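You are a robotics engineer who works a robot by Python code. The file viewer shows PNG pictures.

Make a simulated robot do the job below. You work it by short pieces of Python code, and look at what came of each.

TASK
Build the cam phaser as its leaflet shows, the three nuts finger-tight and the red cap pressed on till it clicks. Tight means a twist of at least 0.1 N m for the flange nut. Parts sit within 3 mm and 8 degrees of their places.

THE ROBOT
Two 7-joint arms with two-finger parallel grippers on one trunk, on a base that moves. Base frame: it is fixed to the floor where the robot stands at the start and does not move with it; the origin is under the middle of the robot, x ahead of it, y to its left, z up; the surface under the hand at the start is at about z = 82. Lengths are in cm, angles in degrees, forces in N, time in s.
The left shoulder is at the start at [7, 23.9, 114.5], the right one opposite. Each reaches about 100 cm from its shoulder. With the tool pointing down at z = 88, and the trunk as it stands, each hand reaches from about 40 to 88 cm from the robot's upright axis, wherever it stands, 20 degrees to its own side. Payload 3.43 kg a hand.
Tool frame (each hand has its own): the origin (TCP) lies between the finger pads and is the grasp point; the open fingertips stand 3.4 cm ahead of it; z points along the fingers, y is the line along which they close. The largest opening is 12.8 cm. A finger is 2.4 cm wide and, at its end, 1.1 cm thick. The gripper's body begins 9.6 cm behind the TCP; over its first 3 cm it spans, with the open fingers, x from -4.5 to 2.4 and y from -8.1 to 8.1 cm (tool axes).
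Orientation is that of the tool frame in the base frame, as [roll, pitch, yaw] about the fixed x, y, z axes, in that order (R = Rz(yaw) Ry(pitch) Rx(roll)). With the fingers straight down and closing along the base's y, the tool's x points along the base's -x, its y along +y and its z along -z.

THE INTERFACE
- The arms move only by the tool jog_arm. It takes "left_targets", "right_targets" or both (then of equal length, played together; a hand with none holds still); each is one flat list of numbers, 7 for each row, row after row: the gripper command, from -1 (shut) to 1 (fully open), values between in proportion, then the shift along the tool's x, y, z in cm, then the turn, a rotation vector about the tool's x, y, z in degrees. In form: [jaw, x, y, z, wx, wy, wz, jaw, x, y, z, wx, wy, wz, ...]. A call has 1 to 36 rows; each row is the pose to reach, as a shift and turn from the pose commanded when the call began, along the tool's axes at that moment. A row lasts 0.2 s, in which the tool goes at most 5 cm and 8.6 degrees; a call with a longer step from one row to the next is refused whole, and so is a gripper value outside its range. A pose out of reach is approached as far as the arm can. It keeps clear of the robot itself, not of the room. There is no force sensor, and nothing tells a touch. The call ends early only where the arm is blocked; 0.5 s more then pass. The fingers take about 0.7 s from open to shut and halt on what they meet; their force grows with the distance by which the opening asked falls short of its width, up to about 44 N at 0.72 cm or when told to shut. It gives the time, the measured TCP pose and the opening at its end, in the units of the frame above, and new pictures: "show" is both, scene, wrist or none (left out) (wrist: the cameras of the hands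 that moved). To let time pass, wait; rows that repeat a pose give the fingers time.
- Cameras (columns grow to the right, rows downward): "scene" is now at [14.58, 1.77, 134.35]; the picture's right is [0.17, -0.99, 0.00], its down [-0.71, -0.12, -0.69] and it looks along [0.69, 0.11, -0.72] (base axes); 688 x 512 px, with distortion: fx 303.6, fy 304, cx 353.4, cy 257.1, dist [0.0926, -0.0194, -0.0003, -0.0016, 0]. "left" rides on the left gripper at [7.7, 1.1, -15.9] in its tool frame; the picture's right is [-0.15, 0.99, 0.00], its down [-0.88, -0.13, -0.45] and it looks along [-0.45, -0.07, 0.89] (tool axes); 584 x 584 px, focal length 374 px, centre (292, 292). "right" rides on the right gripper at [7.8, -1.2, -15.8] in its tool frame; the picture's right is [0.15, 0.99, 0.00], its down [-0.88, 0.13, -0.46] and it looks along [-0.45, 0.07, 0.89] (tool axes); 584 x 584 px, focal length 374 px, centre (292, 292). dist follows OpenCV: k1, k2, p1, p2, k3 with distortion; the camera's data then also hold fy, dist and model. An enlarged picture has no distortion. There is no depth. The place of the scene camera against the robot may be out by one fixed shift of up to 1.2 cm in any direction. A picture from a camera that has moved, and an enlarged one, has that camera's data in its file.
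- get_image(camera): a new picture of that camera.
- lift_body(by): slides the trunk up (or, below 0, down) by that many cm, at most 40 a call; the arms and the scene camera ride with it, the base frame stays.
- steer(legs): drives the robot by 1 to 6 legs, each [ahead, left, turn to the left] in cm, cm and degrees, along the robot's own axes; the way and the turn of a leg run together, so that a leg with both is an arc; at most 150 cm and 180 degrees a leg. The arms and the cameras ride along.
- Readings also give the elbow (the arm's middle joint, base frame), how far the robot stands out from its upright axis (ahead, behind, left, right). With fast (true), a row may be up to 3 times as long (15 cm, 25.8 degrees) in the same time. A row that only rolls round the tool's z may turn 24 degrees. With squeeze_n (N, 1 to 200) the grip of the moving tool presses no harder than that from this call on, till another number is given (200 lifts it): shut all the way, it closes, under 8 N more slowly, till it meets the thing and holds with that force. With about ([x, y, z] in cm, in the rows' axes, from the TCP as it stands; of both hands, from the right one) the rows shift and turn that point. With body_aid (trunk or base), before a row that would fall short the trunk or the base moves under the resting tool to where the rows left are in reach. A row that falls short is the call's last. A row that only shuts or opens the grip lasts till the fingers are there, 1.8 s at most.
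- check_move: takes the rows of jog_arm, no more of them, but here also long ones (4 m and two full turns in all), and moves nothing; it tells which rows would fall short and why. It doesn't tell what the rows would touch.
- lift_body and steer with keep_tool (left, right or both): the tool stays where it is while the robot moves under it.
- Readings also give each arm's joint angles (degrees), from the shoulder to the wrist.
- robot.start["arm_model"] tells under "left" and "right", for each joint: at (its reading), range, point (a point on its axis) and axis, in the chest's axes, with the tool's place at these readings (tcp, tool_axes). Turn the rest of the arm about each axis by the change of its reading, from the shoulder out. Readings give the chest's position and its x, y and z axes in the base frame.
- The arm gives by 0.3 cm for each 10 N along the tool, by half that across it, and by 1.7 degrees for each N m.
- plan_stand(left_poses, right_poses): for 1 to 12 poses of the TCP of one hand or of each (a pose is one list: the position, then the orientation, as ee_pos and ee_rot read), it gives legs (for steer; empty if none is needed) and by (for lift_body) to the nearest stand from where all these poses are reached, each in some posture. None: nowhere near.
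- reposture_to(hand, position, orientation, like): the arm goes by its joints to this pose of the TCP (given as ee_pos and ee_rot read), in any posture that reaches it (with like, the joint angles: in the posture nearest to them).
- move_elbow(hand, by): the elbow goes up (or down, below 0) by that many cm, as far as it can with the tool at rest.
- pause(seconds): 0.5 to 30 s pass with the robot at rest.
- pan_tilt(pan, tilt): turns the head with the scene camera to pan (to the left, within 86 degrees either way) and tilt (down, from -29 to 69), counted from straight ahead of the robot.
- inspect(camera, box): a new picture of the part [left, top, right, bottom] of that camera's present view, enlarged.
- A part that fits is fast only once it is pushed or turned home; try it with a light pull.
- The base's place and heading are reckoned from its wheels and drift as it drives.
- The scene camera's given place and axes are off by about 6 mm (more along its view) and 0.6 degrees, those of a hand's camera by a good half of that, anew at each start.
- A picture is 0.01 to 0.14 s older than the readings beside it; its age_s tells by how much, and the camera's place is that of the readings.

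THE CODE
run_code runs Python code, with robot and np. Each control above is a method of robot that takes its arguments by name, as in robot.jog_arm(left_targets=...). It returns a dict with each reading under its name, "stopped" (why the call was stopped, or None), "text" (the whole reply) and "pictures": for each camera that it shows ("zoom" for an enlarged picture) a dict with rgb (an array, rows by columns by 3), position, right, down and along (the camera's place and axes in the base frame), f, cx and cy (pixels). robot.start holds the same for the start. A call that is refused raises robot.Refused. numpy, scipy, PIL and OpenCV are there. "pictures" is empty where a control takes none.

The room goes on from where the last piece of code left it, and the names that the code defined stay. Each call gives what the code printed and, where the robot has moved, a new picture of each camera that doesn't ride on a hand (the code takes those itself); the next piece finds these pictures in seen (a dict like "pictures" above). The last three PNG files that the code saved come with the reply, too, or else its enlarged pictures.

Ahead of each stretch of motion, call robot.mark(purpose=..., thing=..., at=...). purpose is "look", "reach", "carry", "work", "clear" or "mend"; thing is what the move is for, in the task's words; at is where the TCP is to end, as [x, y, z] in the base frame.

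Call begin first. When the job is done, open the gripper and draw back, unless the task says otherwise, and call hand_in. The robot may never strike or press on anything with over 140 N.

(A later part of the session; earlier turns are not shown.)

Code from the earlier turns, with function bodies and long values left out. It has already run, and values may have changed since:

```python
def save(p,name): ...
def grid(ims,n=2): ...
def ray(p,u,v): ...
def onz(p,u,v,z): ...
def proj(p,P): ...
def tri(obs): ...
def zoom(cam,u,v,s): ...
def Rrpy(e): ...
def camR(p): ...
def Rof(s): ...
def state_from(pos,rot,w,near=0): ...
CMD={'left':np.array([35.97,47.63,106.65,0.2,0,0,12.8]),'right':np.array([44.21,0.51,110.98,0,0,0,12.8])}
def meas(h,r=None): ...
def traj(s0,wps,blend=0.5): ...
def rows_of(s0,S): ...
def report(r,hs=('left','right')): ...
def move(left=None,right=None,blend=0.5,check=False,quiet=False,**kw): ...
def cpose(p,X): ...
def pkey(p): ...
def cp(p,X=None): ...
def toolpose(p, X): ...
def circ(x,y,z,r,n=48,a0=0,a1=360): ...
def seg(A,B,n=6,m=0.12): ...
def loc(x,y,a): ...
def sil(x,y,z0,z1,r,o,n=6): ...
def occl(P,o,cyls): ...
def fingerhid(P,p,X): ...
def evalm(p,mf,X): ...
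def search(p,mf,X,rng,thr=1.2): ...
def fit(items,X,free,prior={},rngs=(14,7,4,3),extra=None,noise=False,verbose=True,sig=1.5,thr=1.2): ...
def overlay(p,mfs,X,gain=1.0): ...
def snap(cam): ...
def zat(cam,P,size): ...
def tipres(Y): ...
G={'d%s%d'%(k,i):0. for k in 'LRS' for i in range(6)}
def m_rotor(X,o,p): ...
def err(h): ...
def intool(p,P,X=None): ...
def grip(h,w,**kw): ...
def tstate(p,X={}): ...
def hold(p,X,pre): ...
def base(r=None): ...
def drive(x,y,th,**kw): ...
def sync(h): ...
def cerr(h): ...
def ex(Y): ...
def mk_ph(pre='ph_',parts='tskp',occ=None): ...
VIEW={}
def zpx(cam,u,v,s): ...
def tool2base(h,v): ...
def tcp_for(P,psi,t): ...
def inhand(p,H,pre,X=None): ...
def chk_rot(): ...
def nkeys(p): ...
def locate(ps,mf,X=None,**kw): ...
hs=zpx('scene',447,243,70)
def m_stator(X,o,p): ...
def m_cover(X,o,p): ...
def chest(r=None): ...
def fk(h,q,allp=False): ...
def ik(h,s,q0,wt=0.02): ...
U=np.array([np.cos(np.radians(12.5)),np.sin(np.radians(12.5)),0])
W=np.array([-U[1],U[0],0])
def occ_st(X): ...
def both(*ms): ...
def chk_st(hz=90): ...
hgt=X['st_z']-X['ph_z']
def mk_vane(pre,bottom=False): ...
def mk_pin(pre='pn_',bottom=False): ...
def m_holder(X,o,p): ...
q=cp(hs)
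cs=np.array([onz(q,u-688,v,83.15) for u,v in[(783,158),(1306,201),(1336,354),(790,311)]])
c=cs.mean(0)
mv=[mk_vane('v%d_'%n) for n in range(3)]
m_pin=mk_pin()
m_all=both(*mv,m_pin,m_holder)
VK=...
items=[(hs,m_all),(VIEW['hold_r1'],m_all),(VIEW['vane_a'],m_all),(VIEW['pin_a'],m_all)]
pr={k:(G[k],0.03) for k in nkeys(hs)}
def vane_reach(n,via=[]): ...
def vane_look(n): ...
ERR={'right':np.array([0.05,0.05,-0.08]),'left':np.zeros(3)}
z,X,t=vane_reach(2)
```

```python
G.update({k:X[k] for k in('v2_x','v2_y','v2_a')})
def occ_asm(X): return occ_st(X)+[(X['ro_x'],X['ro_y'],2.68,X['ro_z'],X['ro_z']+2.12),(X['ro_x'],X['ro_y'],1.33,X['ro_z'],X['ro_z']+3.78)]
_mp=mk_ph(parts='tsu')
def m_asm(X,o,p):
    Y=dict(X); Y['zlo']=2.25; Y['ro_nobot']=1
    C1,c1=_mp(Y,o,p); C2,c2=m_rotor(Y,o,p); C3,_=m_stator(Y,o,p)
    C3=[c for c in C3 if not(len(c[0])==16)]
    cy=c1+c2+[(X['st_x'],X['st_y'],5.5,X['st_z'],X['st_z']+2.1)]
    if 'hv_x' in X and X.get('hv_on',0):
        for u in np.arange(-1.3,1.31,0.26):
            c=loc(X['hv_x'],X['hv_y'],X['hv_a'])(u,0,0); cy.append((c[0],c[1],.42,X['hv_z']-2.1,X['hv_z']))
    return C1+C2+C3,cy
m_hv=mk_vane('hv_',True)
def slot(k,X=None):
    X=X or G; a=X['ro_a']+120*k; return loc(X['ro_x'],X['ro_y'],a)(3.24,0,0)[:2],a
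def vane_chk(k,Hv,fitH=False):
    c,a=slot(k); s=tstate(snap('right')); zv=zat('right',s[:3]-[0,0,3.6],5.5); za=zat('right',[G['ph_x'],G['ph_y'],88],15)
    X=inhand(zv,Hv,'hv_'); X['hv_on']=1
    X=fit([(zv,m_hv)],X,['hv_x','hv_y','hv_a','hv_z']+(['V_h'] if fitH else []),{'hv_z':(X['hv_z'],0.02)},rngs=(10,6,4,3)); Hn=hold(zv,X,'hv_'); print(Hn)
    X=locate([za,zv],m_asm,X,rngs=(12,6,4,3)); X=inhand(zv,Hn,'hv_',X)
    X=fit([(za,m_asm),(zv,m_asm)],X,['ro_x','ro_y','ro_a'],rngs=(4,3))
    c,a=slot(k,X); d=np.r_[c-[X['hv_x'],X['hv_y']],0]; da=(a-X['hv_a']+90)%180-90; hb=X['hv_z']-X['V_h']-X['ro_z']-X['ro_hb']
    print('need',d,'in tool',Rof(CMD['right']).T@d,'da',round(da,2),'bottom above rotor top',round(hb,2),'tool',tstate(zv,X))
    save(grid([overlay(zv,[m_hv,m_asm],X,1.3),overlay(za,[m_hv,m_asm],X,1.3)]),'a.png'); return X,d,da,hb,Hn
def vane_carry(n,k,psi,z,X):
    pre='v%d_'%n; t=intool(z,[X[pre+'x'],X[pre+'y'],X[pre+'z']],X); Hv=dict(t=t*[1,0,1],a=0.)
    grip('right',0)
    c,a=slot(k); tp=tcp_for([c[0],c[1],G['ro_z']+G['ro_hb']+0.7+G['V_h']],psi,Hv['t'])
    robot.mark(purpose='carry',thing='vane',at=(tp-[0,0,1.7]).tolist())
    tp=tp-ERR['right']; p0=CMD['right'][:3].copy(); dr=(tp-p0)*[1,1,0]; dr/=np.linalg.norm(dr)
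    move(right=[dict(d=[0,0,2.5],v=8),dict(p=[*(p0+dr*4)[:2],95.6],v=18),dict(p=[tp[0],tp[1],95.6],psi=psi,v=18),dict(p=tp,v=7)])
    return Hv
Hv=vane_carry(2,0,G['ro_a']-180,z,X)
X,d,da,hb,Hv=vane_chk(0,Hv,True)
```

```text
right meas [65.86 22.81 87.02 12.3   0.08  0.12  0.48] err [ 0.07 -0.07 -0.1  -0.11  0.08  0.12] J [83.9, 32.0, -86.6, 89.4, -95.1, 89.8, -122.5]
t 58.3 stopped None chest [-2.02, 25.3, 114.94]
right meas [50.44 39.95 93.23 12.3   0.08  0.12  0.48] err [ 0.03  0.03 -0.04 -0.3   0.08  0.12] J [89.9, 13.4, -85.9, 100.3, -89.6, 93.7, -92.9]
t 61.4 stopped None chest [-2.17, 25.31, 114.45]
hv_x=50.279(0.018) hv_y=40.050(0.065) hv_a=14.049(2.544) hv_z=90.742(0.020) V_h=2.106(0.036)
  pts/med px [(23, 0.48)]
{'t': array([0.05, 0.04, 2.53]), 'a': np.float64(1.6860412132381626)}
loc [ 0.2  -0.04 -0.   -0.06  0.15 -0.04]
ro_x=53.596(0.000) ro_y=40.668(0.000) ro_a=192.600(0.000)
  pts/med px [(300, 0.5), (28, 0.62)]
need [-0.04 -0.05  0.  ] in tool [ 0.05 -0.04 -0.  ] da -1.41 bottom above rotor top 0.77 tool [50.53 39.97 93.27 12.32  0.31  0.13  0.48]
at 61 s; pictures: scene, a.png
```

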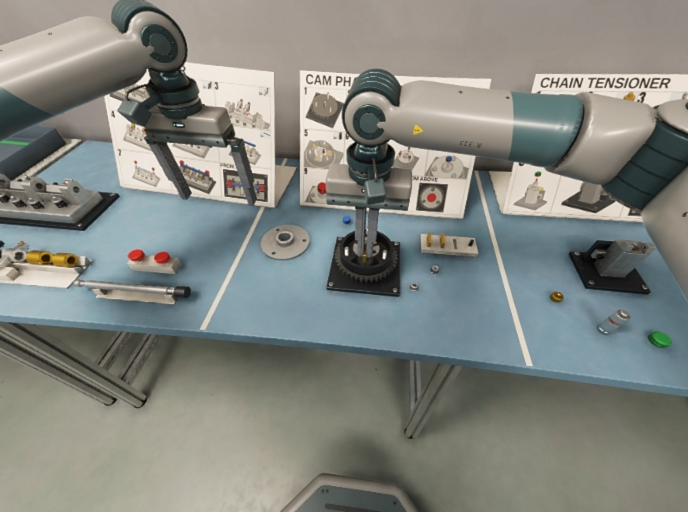

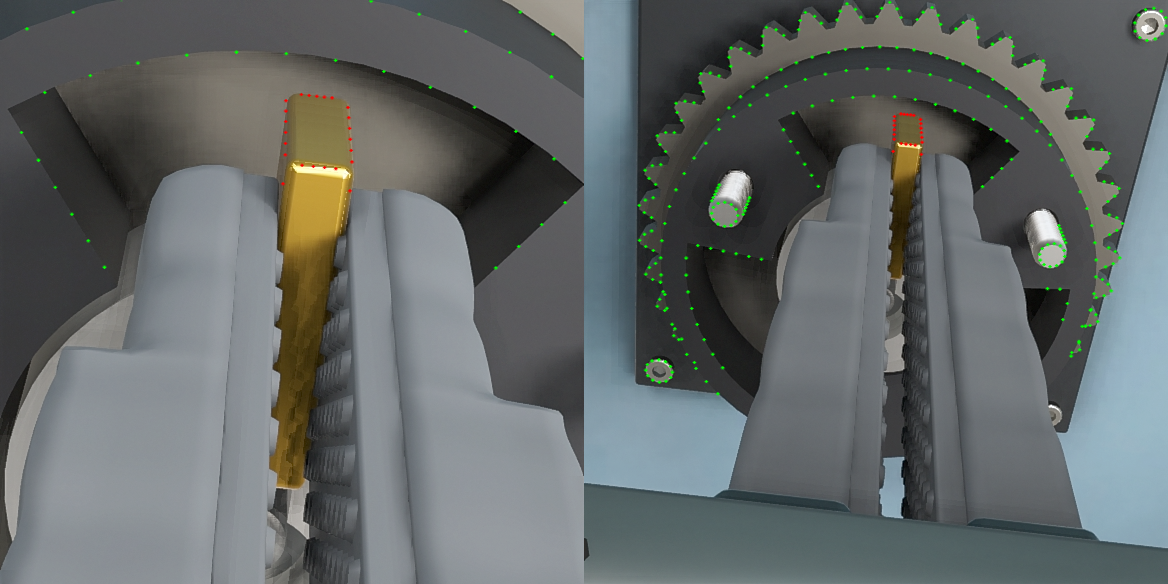

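```python
G['V_h']=2.1
def vane_chk(k,Hv,scene=True):
    c,a=slot(k); s=tstate(snap('right')); zv=zat('right',s[:3]-[0,0,3.6],5.5); za=zat('right',[G['ph_x'],G['ph_y'],88],15)
    Hv=dict(t=Hv['t'],a=0.); X=inhand(zv,Hv,'hv_'); X['hv_on']=1
    X=fit([(zv,m_hv)],X,['hv_x','hv_y'],rngs=(10,6,4,3),verbose=False); Hn=hold(zv,X,'hv_'); print(Hn['t'])
    X=locate([za,zv],m_asm,X,rngs=(12,6,4,3)); X=inhand(zv,Hn,'hv_',X)
    c,a=slot(k,X); d=np.r_[c-[X['hv_x'],X['hv_y']],0]; da=(a-X['hv_a']+90)%180-90; hb=X['hv_z']-X['V_h']-X['ro_z']-X['ro_hb']
    print('need',d,'in tool',Rof(CMD['right']).T@d,'da',round(da,2),'bottom above rotor top',round(hb,2),'tool',tstate(zv,X))
    ims=[overlay(zv,[m_hv,m_asm],X,1.3),overlay(za,[m_hv,m_asm],X,1.3)]
    if scene:
        zs=zat('scene',[G['ph_x'],G['ph_y'],88],14); zs2=zat('scene',[c[0],c[1],88],8); X=locate([zs],m_asm,X,rngs=(20,12,6,4,3)); ims+=[overlay(zs,[m_hv,m_asm],X,1.5),zs2['rgb']]; VIEW['zs']=zs
    save(grid(ims),'a.png'); return X,d,da,hb,Hn
X,d,da,hb,Hv=vane_chk(0,Hv)
Y=fit([(VIEW['zs'],m_asm)],X,['ro_x','ro_y','ro_a'],rngs=(4,3)); print(G['ro_x'],G['ro_y'],G['ro_a'])
```

```text
[ 0.06 -0.01  2.53]
loc [ 0.2  -0.03 -0.01 -0.08  0.16 -0.04]
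need [-0.04 -0.01  0.  ] in tool [0.04 0.   0.  ] da 0.28 bottom above rotor top 0.77 tool [50.54 39.98 93.26 12.32  0.29  0.15  0.48]
loc [ 0.55 -0.03 -0.39 -0.29  0.16  0.33]
ro_x=53.606(0.007) ro_y=40.665(0.005) ro_a=192.602(0.242)
  pts/med px [(420, 0.5)]
53.596000000000004 40.668 192.6
at 61 s; pictures: a.png
```

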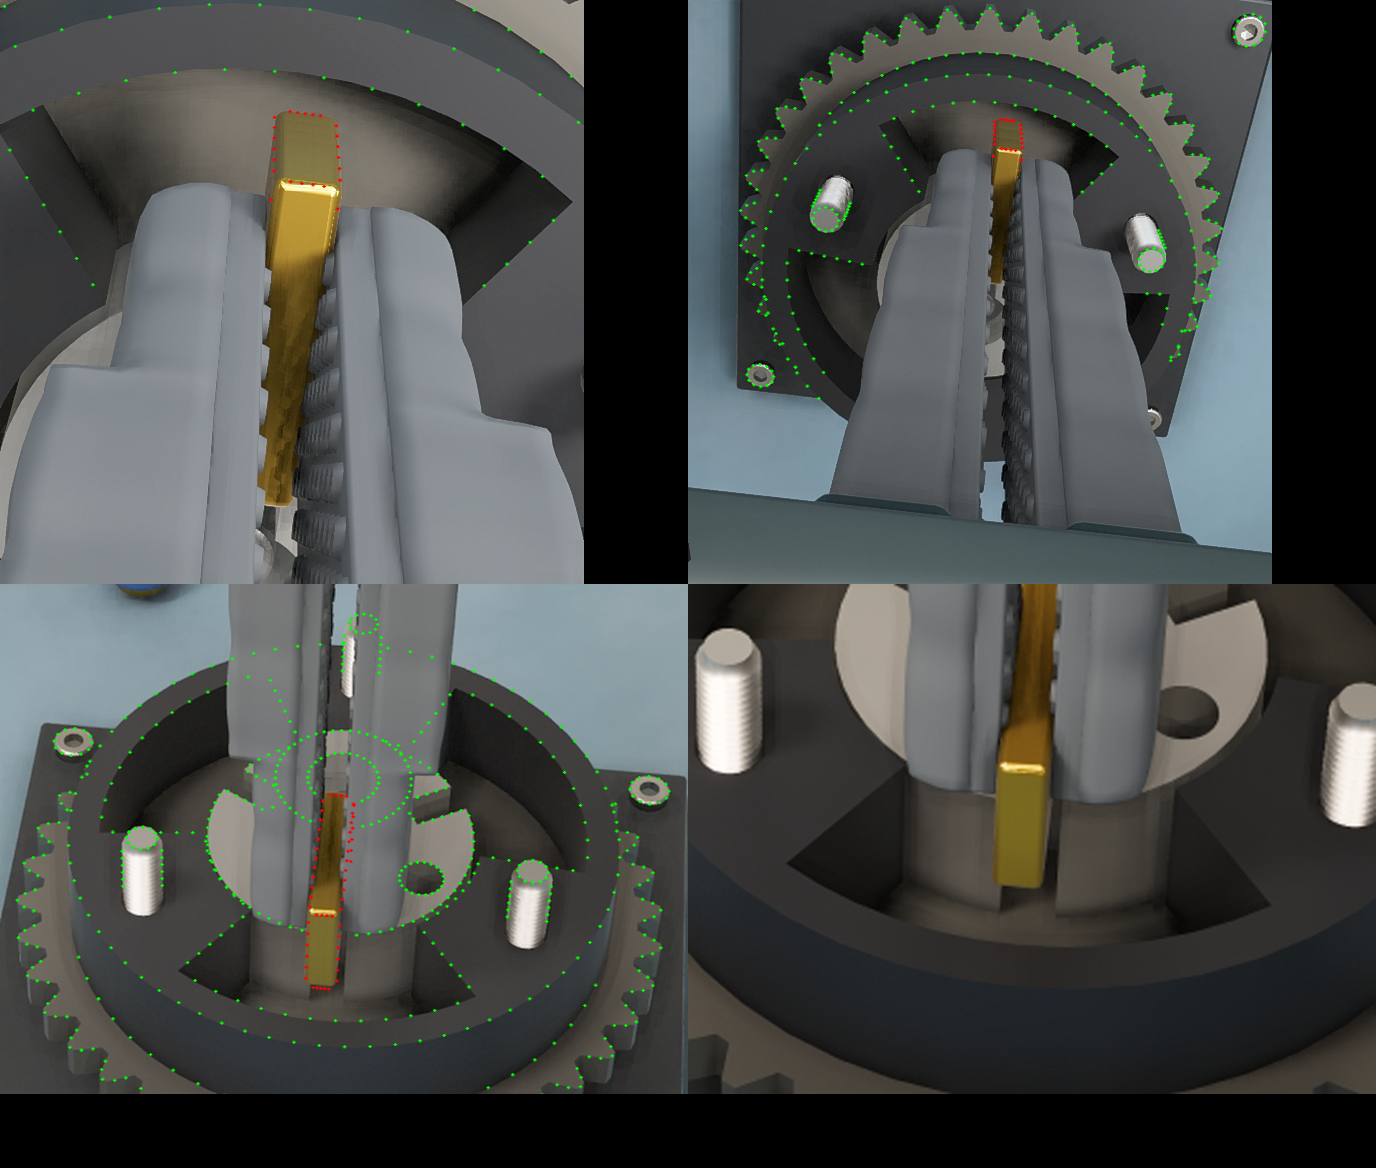

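```python
r=move(right=[dict(d=d+[0,0,-0.3],psi=CMD['right'][3]+da,v=2),dict(d=[0,0,-(hb+0.98)+0.3],v=2)],blend=0.3)
X,d,da,hb,Hv=vane_chk(0,Hv)
```

```text
right meas [50.38 39.86 91.3  12.8   0.05  0.22  0.48] err [ 0.01 -0.05 -0.22 -0.08  0.05  0.22] J [88.5, 13.3, -86.9, 100.3, -91.1, 92.8, -93.4]
t 63.0 stopped None chest [-2.17, 25.3, 114.44]
[0.05 0.   2.53]
loc [ 0.13 -0.07  0.03 -0.06  0.08 -0.02]
need [-0.02 -0.04  0.  ] in tool [ 0.03 -0.04 -0.  ] da -0.19 bottom above rotor top -0.99 tool [50.51 40.01 91.5  12.79  0.13  0.18  0.48]
loc [ 0.55 -0.02 -0.39 -0.29  0.15  0.34]
at 63 s; pictures: scene, a.png
```

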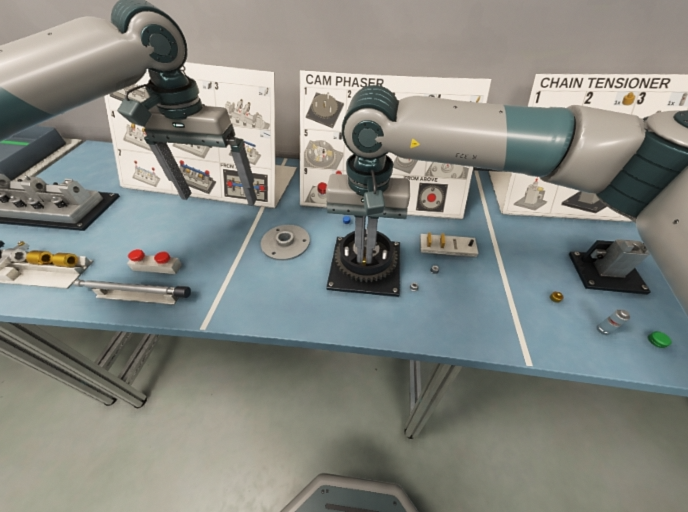

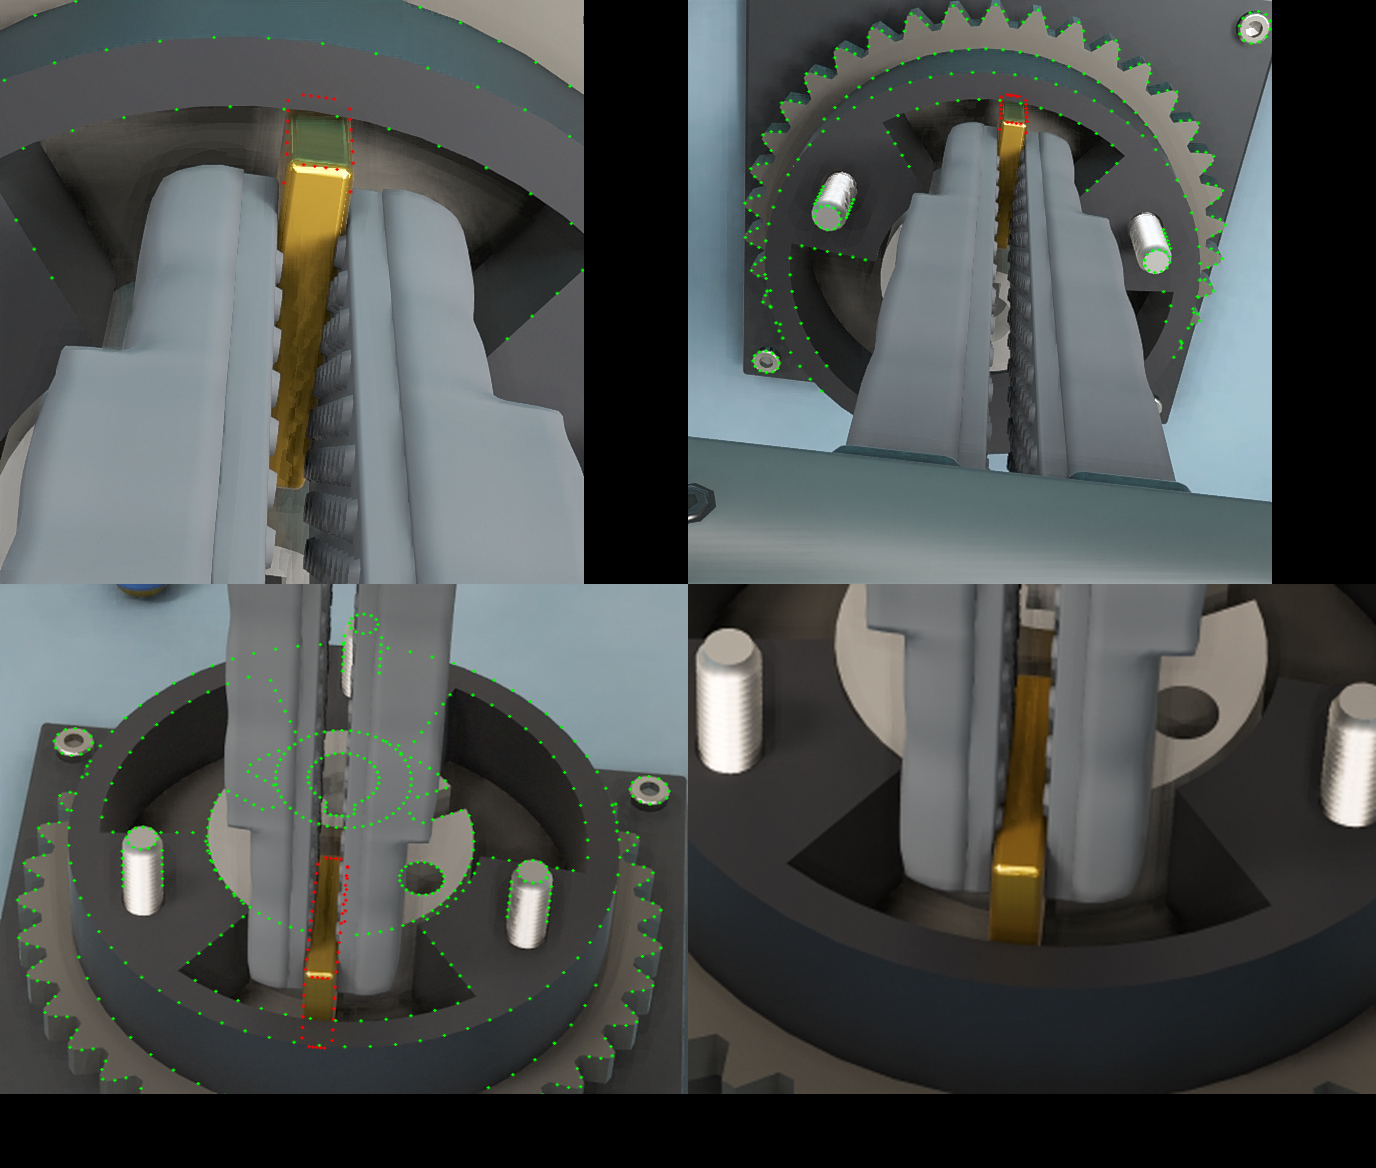

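```python
def vane_release(k):
    robot.mark(purpose='clear',thing='vane',at=(CMD['right'][:3]+[0,0,4]).tolist())
    grip('right',1.9)
    c,a=slot(k); zv=zat('right',[c[0],c[1],88],7); za=zat('right',[G['ph_x'],G['ph_y'],88],15)
    X=dict(G); X.update(hv_x=c[0],hv_y=c[1],hv_a=a,hv_z=G['ro_z']+2.1,hv_on=0)
    X=locate([za,zv],m_asm,X,rngs=(12,6,4,3)); m=mk_vane('hv_')
    zs2=zat('scene',[c[0],c[1],88],9)
    save(grid([overlay(zv,[m,m_asm],X,1.3),zs2['rgb']]),'a.png')
vane_release(0)
```

```text
right meas [50.38 39.88 91.29 12.8  -0.07  0.29  1.87] err [ 0.01 -0.03 -0.23 -0.08 -0.07  0.29] J [88.5, 13.3, -86.9, 100.2, -91.0, 92.9, -93.4]
t 63.5 stopped None chest [-2.18, 25.32, 114.44]
loc [ 0.12 -0.05 -0.02 -0.07 -0.08 -0.02]
at 64 s; pictures: scene, a.png
```

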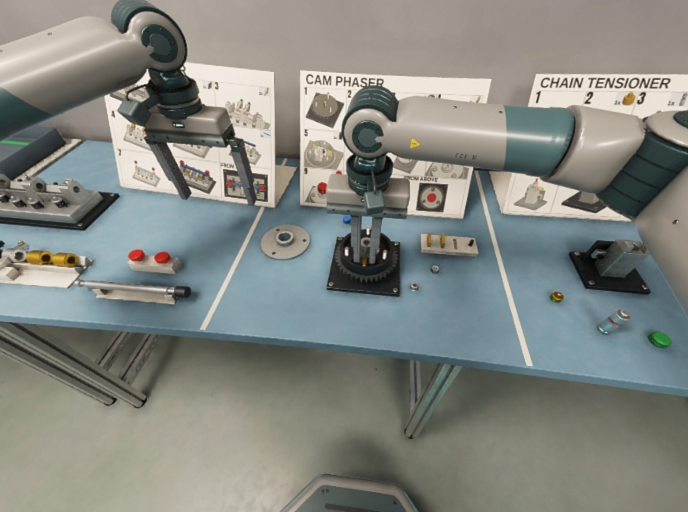

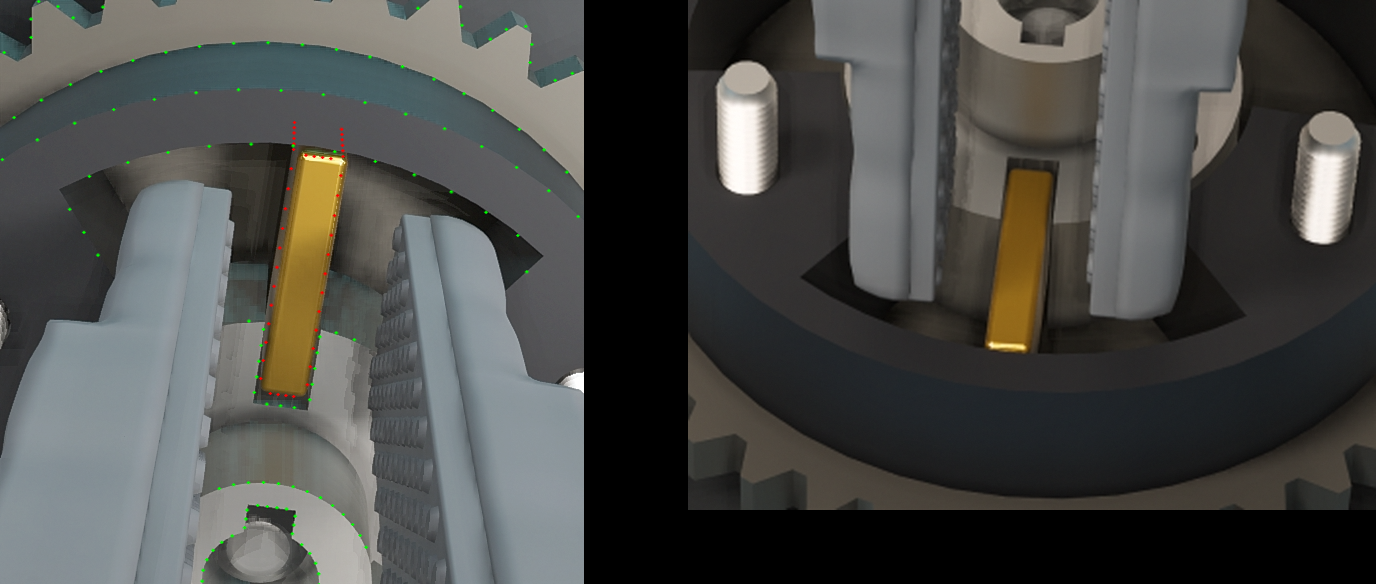

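```python
def out_of_asm(to):
    p0=CMD['right'][:3]; return [dict(z=94.8,v=12),dict(p=[*(p0[:2]*0.3+np.array(to[:2])*0.7),94.8],psi=12.5,v=20)]
z,X,t=vane_reach(1,out_of_asm([G['v1_x'],G['v1_y']]))
if abs(t[1])<0.12 and abs(t[0])<0.25 and abs(t[2]-2.5)<0.2:
    Hv=vane_carry(1,1,G['ro_a']+120-360,z,X)
    X,d,da,hb,Hv=vane_chk(1,Hv)
```

```text
right meas [65.31 25.89 86.96 12.8  -0.07  0.29  1.87] err [ 0.17  0.09 -0.18  0.25 -0.07  0.29] J [84.7, 28.6, -87.2, 88.2, -94.7, 90.0, -120.7]
t 66.3 stopped None chest [-2.12, 25.26, 114.48]
loc [-0.03  0.03  0.03 -0.02  0.02  0.  ]
v1_x=65.177(0.010) v1_y=25.846(0.005) v1_a=12.681(0.272)
  pts/med px [(40, 0.26)]
in tool [ 0.06 -0.05  2.49] da -0.10829420011834046 true err [ 0.09  0.1  -0.09  0.24  0.18  0.02]
right meas [65.33 25.89 86.97 12.3  -0.06  0.29  0.47] err [ 0.19  0.09 -0.17 -0.25 -0.06  0.29] J [84.7, 28.5, -87.2, 88.1, -94.7, 90.1, -120.2]
t 66.9 stopped None chest [-2.12, 25.25, 114.48]
right meas [ 55.88  38.17  93.23 -47.1   -0.07   0.07   0.47] err [ 0.1  -0.02 -0.    0.3  -0.07  0.07] J [90.3, 15.6, -86.4, 93.3, -89.6, 93.5, -42.6]
t 70.5 stopped None chest [-2.09, 25.44, 114.35]
[ 0.09 -0.01  2.49]
loc [-0.06  0.05  0.08  0.03  0.12  0.06]
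need [-0.11 -0.03  0.  ] in tool [ 0.05 -0.1  -0.  ] da -0.28 bottom above rotor top 0.75 tool [ 55.97  38.25  93.21 -47.12  -0.06   0.06   0.47]
loc [ 0.52 -0.04 -0.36 -0.3   0.15  0.34]
at 71 s; pictures: scene, a.png
```

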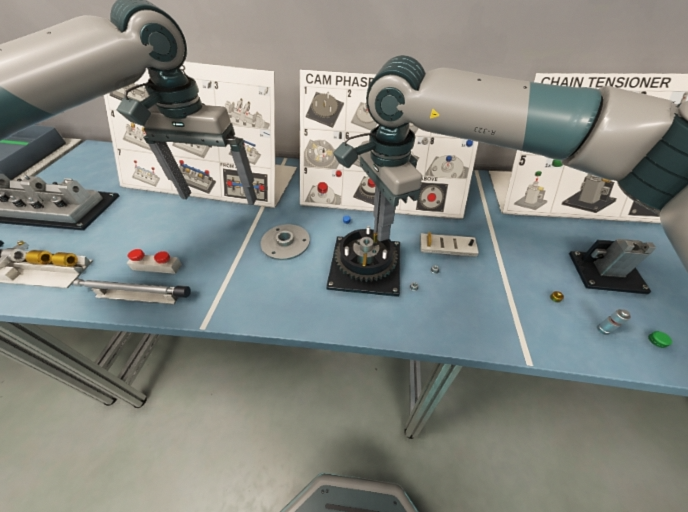

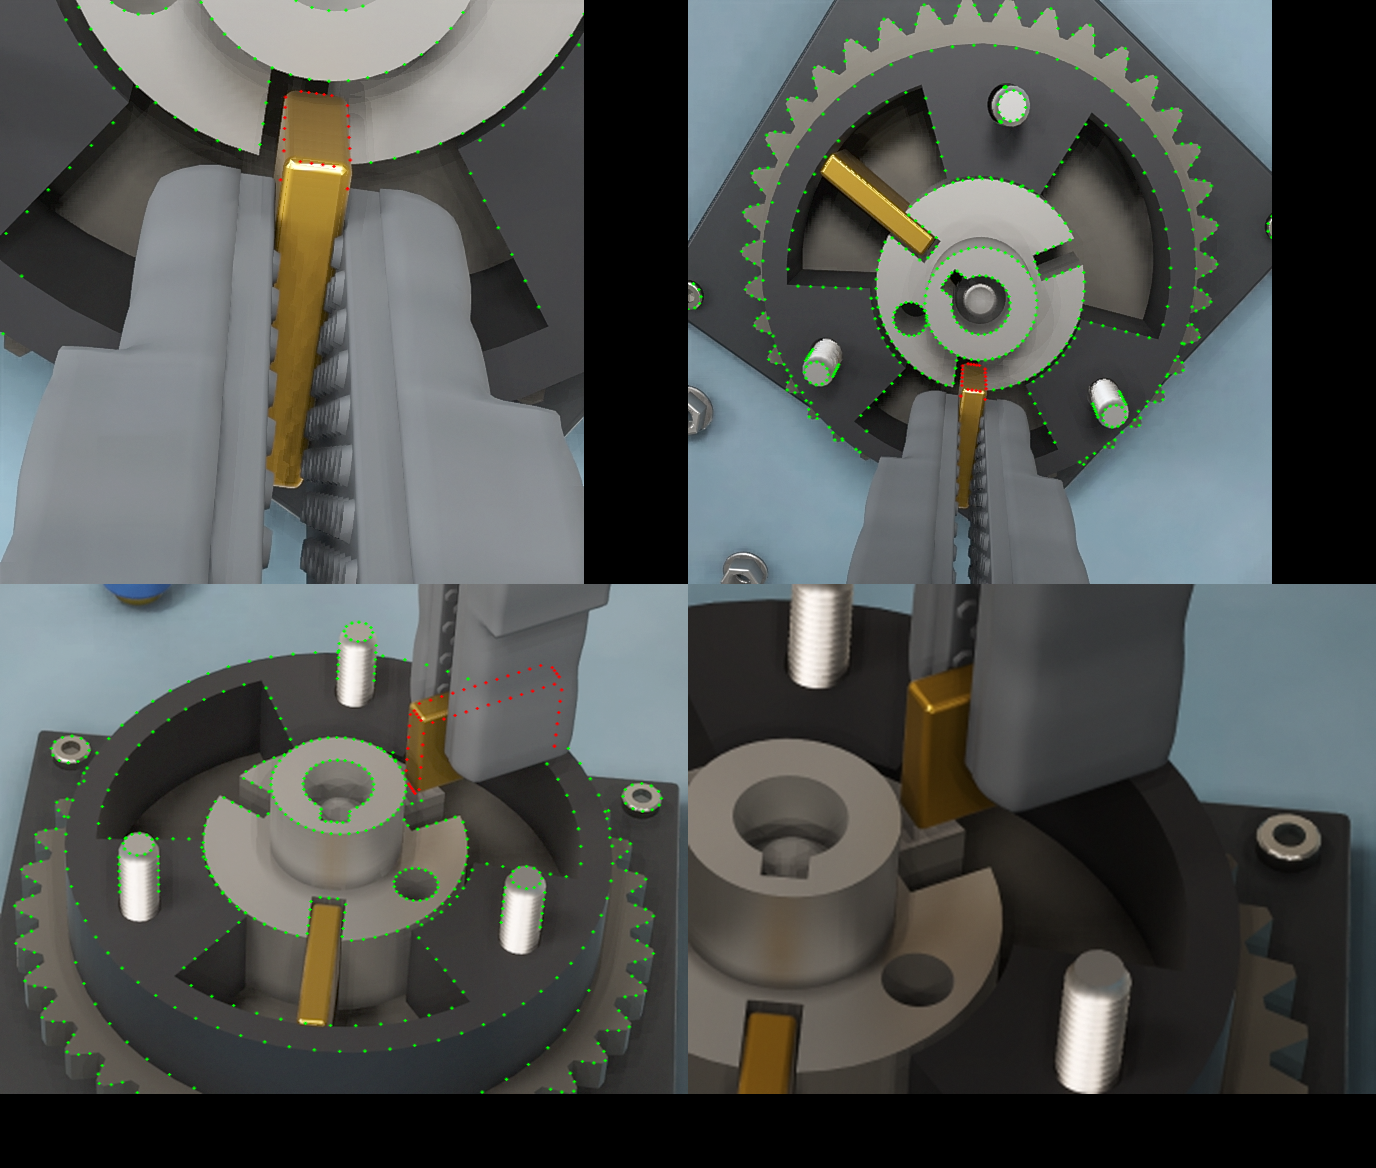

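```python
def vane_insert(k,d,da,hb,Hv):
    if np.linalg.norm(d)>0.06:
        move(right=[dict(d=d+[0,0,-(hb-0.22)],psi=CMD['right'][3]+da,v=2)],blend=0.3)
        X,d,da,hb,Hv=vane_chk(k,Hv,False)
    if np.linalg.norm(d)<0.08:
        move(right=[dict(d=d*0.8+[0,0,-0.12],v=1.5),dict(d=[0,0,-(hb+1.0)+0.12],v=2)],blend=0.3)
        X,d,da,hb,Hv=vane_chk(k,Hv)
    return d,da,hb,Hv
d,da,hb,Hv=vane_insert(1,d,da,hb,Hv)
```

```text
right meas [ 55.73  38.24  92.66 -47.6    0.01   0.14   0.47] err [ 0.06  0.08 -0.04  0.08  0.01  0.14] J [89.9, 15.6, -86.6, 93.4, -90.0, 93.3, -41.9]
t 71.5 stopped None chest [-2.09, 25.43, 114.35]
[ 0.09 -0.    2.49]
loc [ 0.01 -0.03  0.07  0.04  0.07  0.01]
need [ 0.   -0.04  0.  ] in tool [-0.03 -0.02 -0.  ] da 0.19 bottom above rotor top 0.24 tool [ 55.85  38.26  92.69 -47.59  -0.1    0.08   0.47]
right meas [ 55.85  38.15  91.46 -47.6    0.01   0.14   0.47] err [0.18 0.02 0.   0.08 0.01 0.14] J [88.9, 15.7, -87.2, 93.7, -90.9, 92.5, -41.9]
t 72.8 stopped None chest [-2.09, 25.44, 114.35]
[0.09 0.03 2.49]
loc [ 0.1   0.12  0.   -0.01  0.1   0.06]
need [ 0.05 -0.04  0.  ] in tool [-0.06  0.01  0.  ] da 0.15 bottom above rotor top -0.99 tool [ 55.79  38.24  91.47 -47.55  -0.14   0.16   0.47]
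loc [ 0.57 -0.05 -0.38 -0.28  0.17  0.37]
at 73 s; pictures: scene, a.png
```

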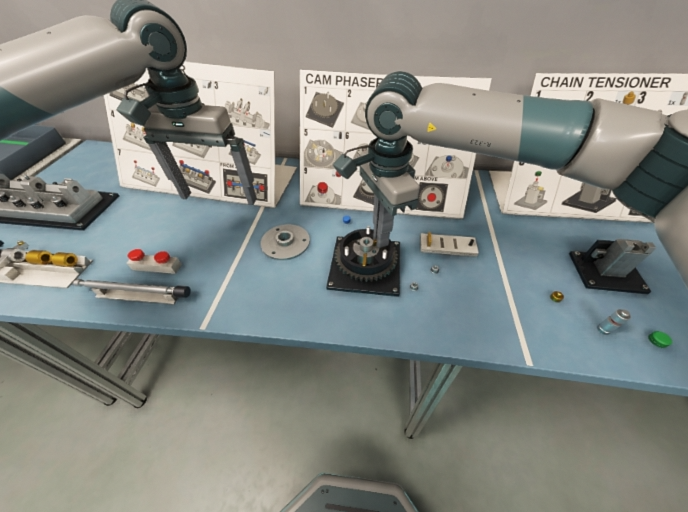

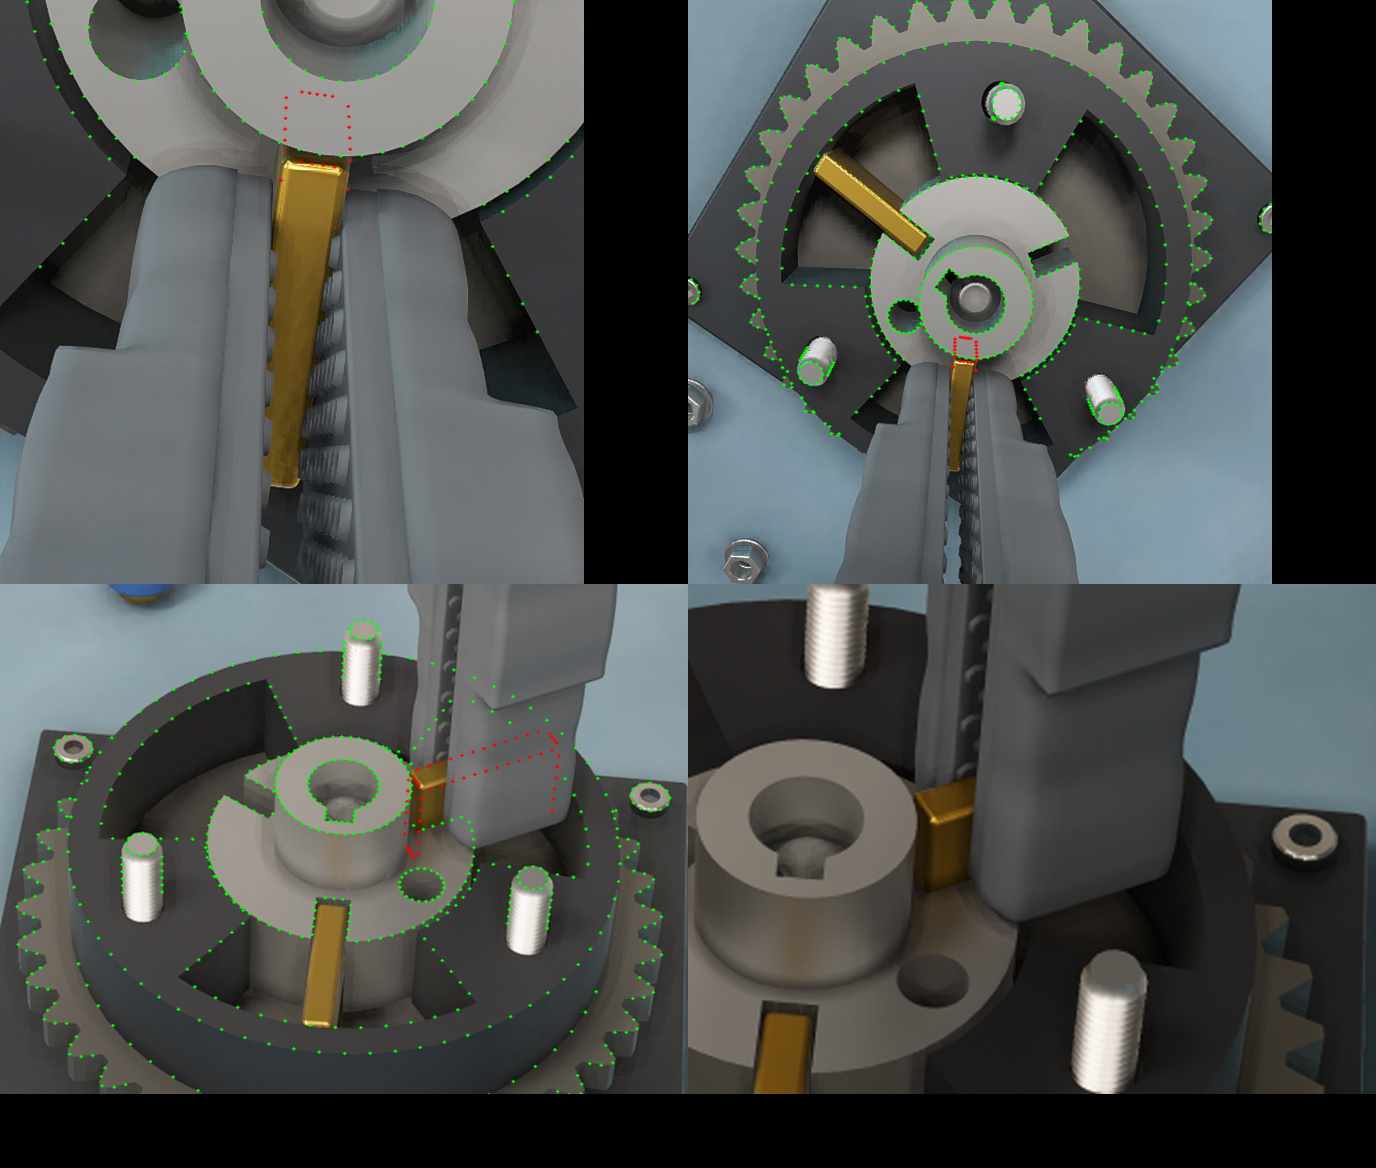

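```python
vane_release(1); import shutil; shutil.copy('a.png','b.png')
ERR['right']=np.array([0.11,0.07,-0.06])
z,X,t=vane_reach(0,out_of_asm([G['v0_x'],G['v0_y']]))
if abs(t[1])<0.12 and abs(t[0])<0.25 and abs(t[2]-2.5)<0.2:
    Hv=vane_carry(0,2,G['ro_a']+240-360,z,X)
    X,d,da,hb,Hv=vane_chk(2,Hv)
```

```text
right meas [ 55.86  38.13  91.48 -47.6   -0.06   0.22   1.86] err [ 0.19 -0.    0.02  0.08 -0.06  0.22] J [88.9, 15.7, -87.2, 93.6, -90.8, 92.6, -41.9]
t 73.3 stopped None chest [-2.1, 25.43, 114.35]
loc [ 0.1   0.1  -0.02 -0.01  0.07  0.04]
right meas [64.42 28.68 87.13 12.6   0.05  0.22  1.86] err [-0.01 -0.02  0.01 -0.05  0.05  0.22] J [85.1, 25.3, -87.5, 87.2, -94.4, 90.1, -118.2]
t 76.8 stopped None chest [-2.07, 25.39, 114.35]
loc [-0.   -0.03  0.07 -0.    0.01 -0.02]
v0_x=64.527(0.009) v0_y=28.770(0.005) v0_a=12.765(0.272)
  pts/med px [(43, 0.33)]
in tool [-0.06 -0.07  2.63] da 0.23532896357717625 true err [ 0.03  0.11  0.07 -0.12  0.21  0.09]
right meas [64.44 28.63 87.11 12.5  -0.06  0.29  0.5 ] err [ 0.01 -0.07 -0.01 -0.15 -0.06  0.29] J [85.1, 25.3, -87.5, 87.1, -94.4, 90.1, -118.3]
t 77.4 stopped None chest [-2.08, 25.39, 114.35]
right meas [54.47 43.68 93.22 72.6   0.16  0.16  0.5 ] err [ 0.03  0.05 -0.13  0.    0.16  0.16] J [89.5, 8.3, -85.2, 87.7, -90.8, 94.5, -160.7]
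t 81.2 stopped None chest [-2.09, 25.47, 114.35]
[-0.08  0.    2.63]
loc [ 0.08 -0.12  0.04 -0.02  0.04  0.08]
need [-0.01 -0.05  0.  ] in tool [ 0.05 -0.01 -0.  ] da 0.02 bottom above rotor top 0.68 tool [54.56 43.72 93.27 72.58  0.28  0.21  0.5 ]
loc [ 0.55 -0.06 -0.3  -0.31  0.19  0.37]
at 81 s; pictures: scene, b.png, a.png
```

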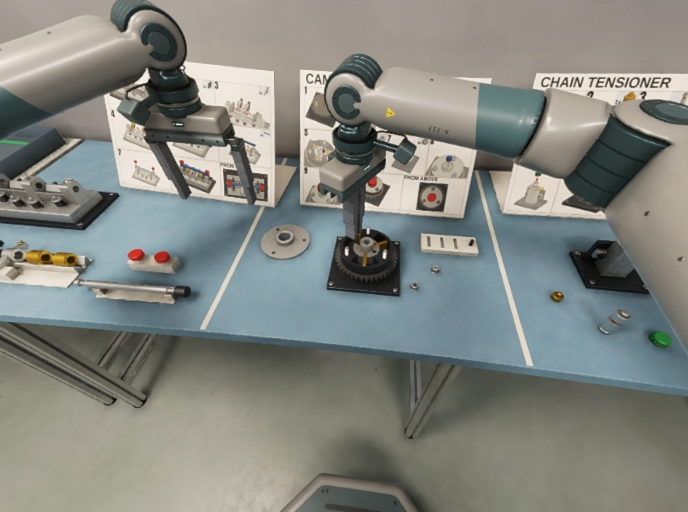

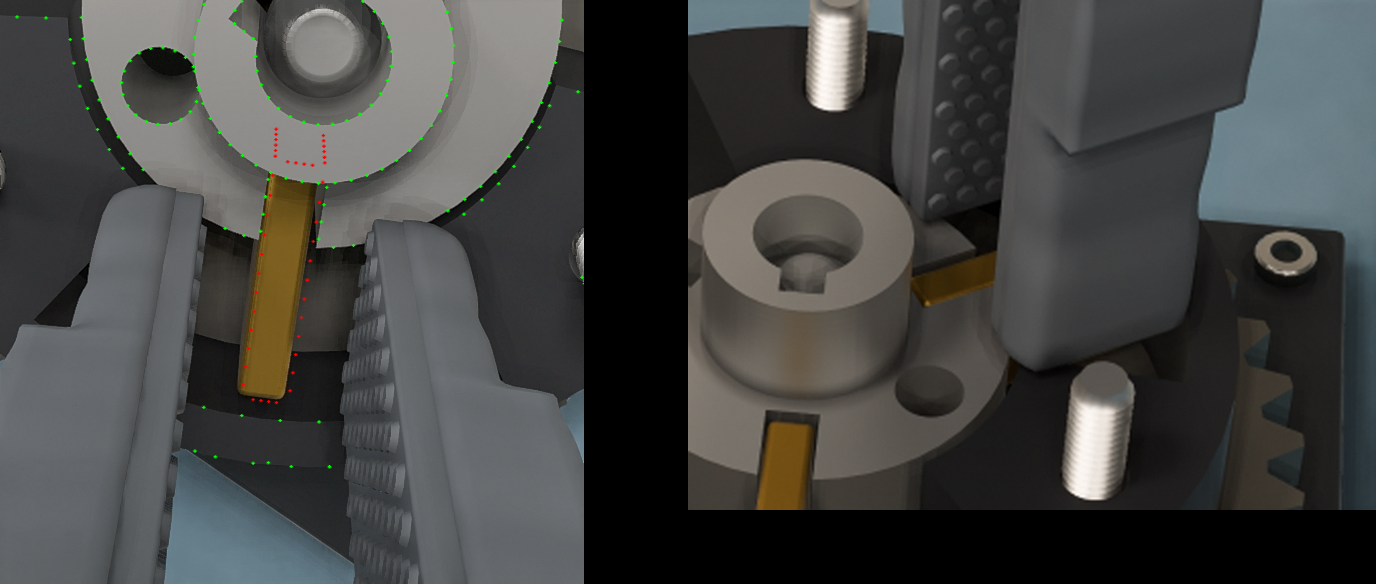

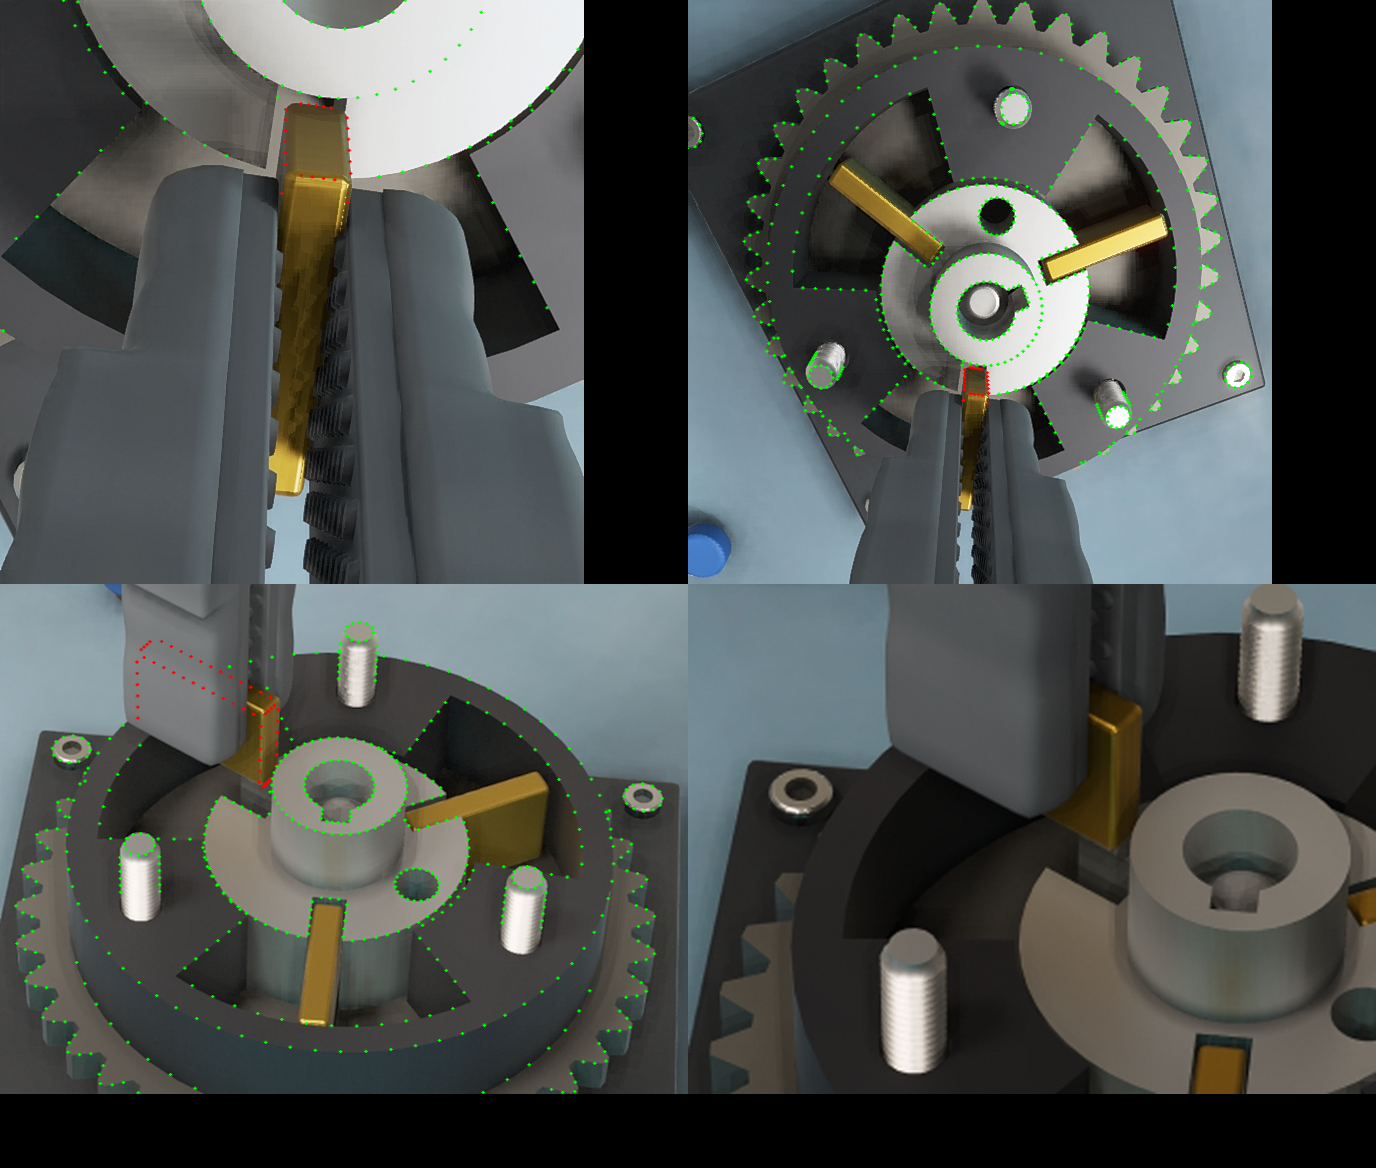

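```python
d,da,hb,Hv=vane_insert(2,d*0.6,da,hb,Hv); shutil.copy('a.png','b.png')
if hb<-0.85: vane_release(2)
```

```text
right meas [54.67 43.63 91.6  72.5   0.16  0.16  0.5 ] err [ 0.24  0.02 -0.08 -0.1   0.16  0.16] J [88.3, 8.5, -86.0, 88.0, -91.9, 93.5, -160.6]
t 82.7 stopped None chest [-2.09, 25.46, 114.35]
[-0.08 -0.02  2.63]
loc [ 0.12 -0.11  0.09 -0.08 -0.07 -0.05]
need [-0.06  0.05  0.  ] in tool [-0.03  0.08  0.  ] da 0.05 bottom above rotor top -0.87 tool [54.59 43.62 91.72 72.55  0.26  0.09  0.5 ]
loc [ 0.51 -0.01 -0.36 -0.32  0.14  0.34]
right meas [54.68 43.62 91.59 72.6   0.06  0.19  1.9 ] err [ 0.25  0.01 -0.09 -0.    0.06  0.19] J [88.3, 8.5, -86.0, 87.9, -91.9, 93.5, -160.7]
t 83.3 stopped None chest [-2.1, 25.46, 114.35]
loc [ 0.09 -0.11  0.04 -0.06 -0.06 -0.01]
at 83 s; pictures: scene, b.png, a.png
```

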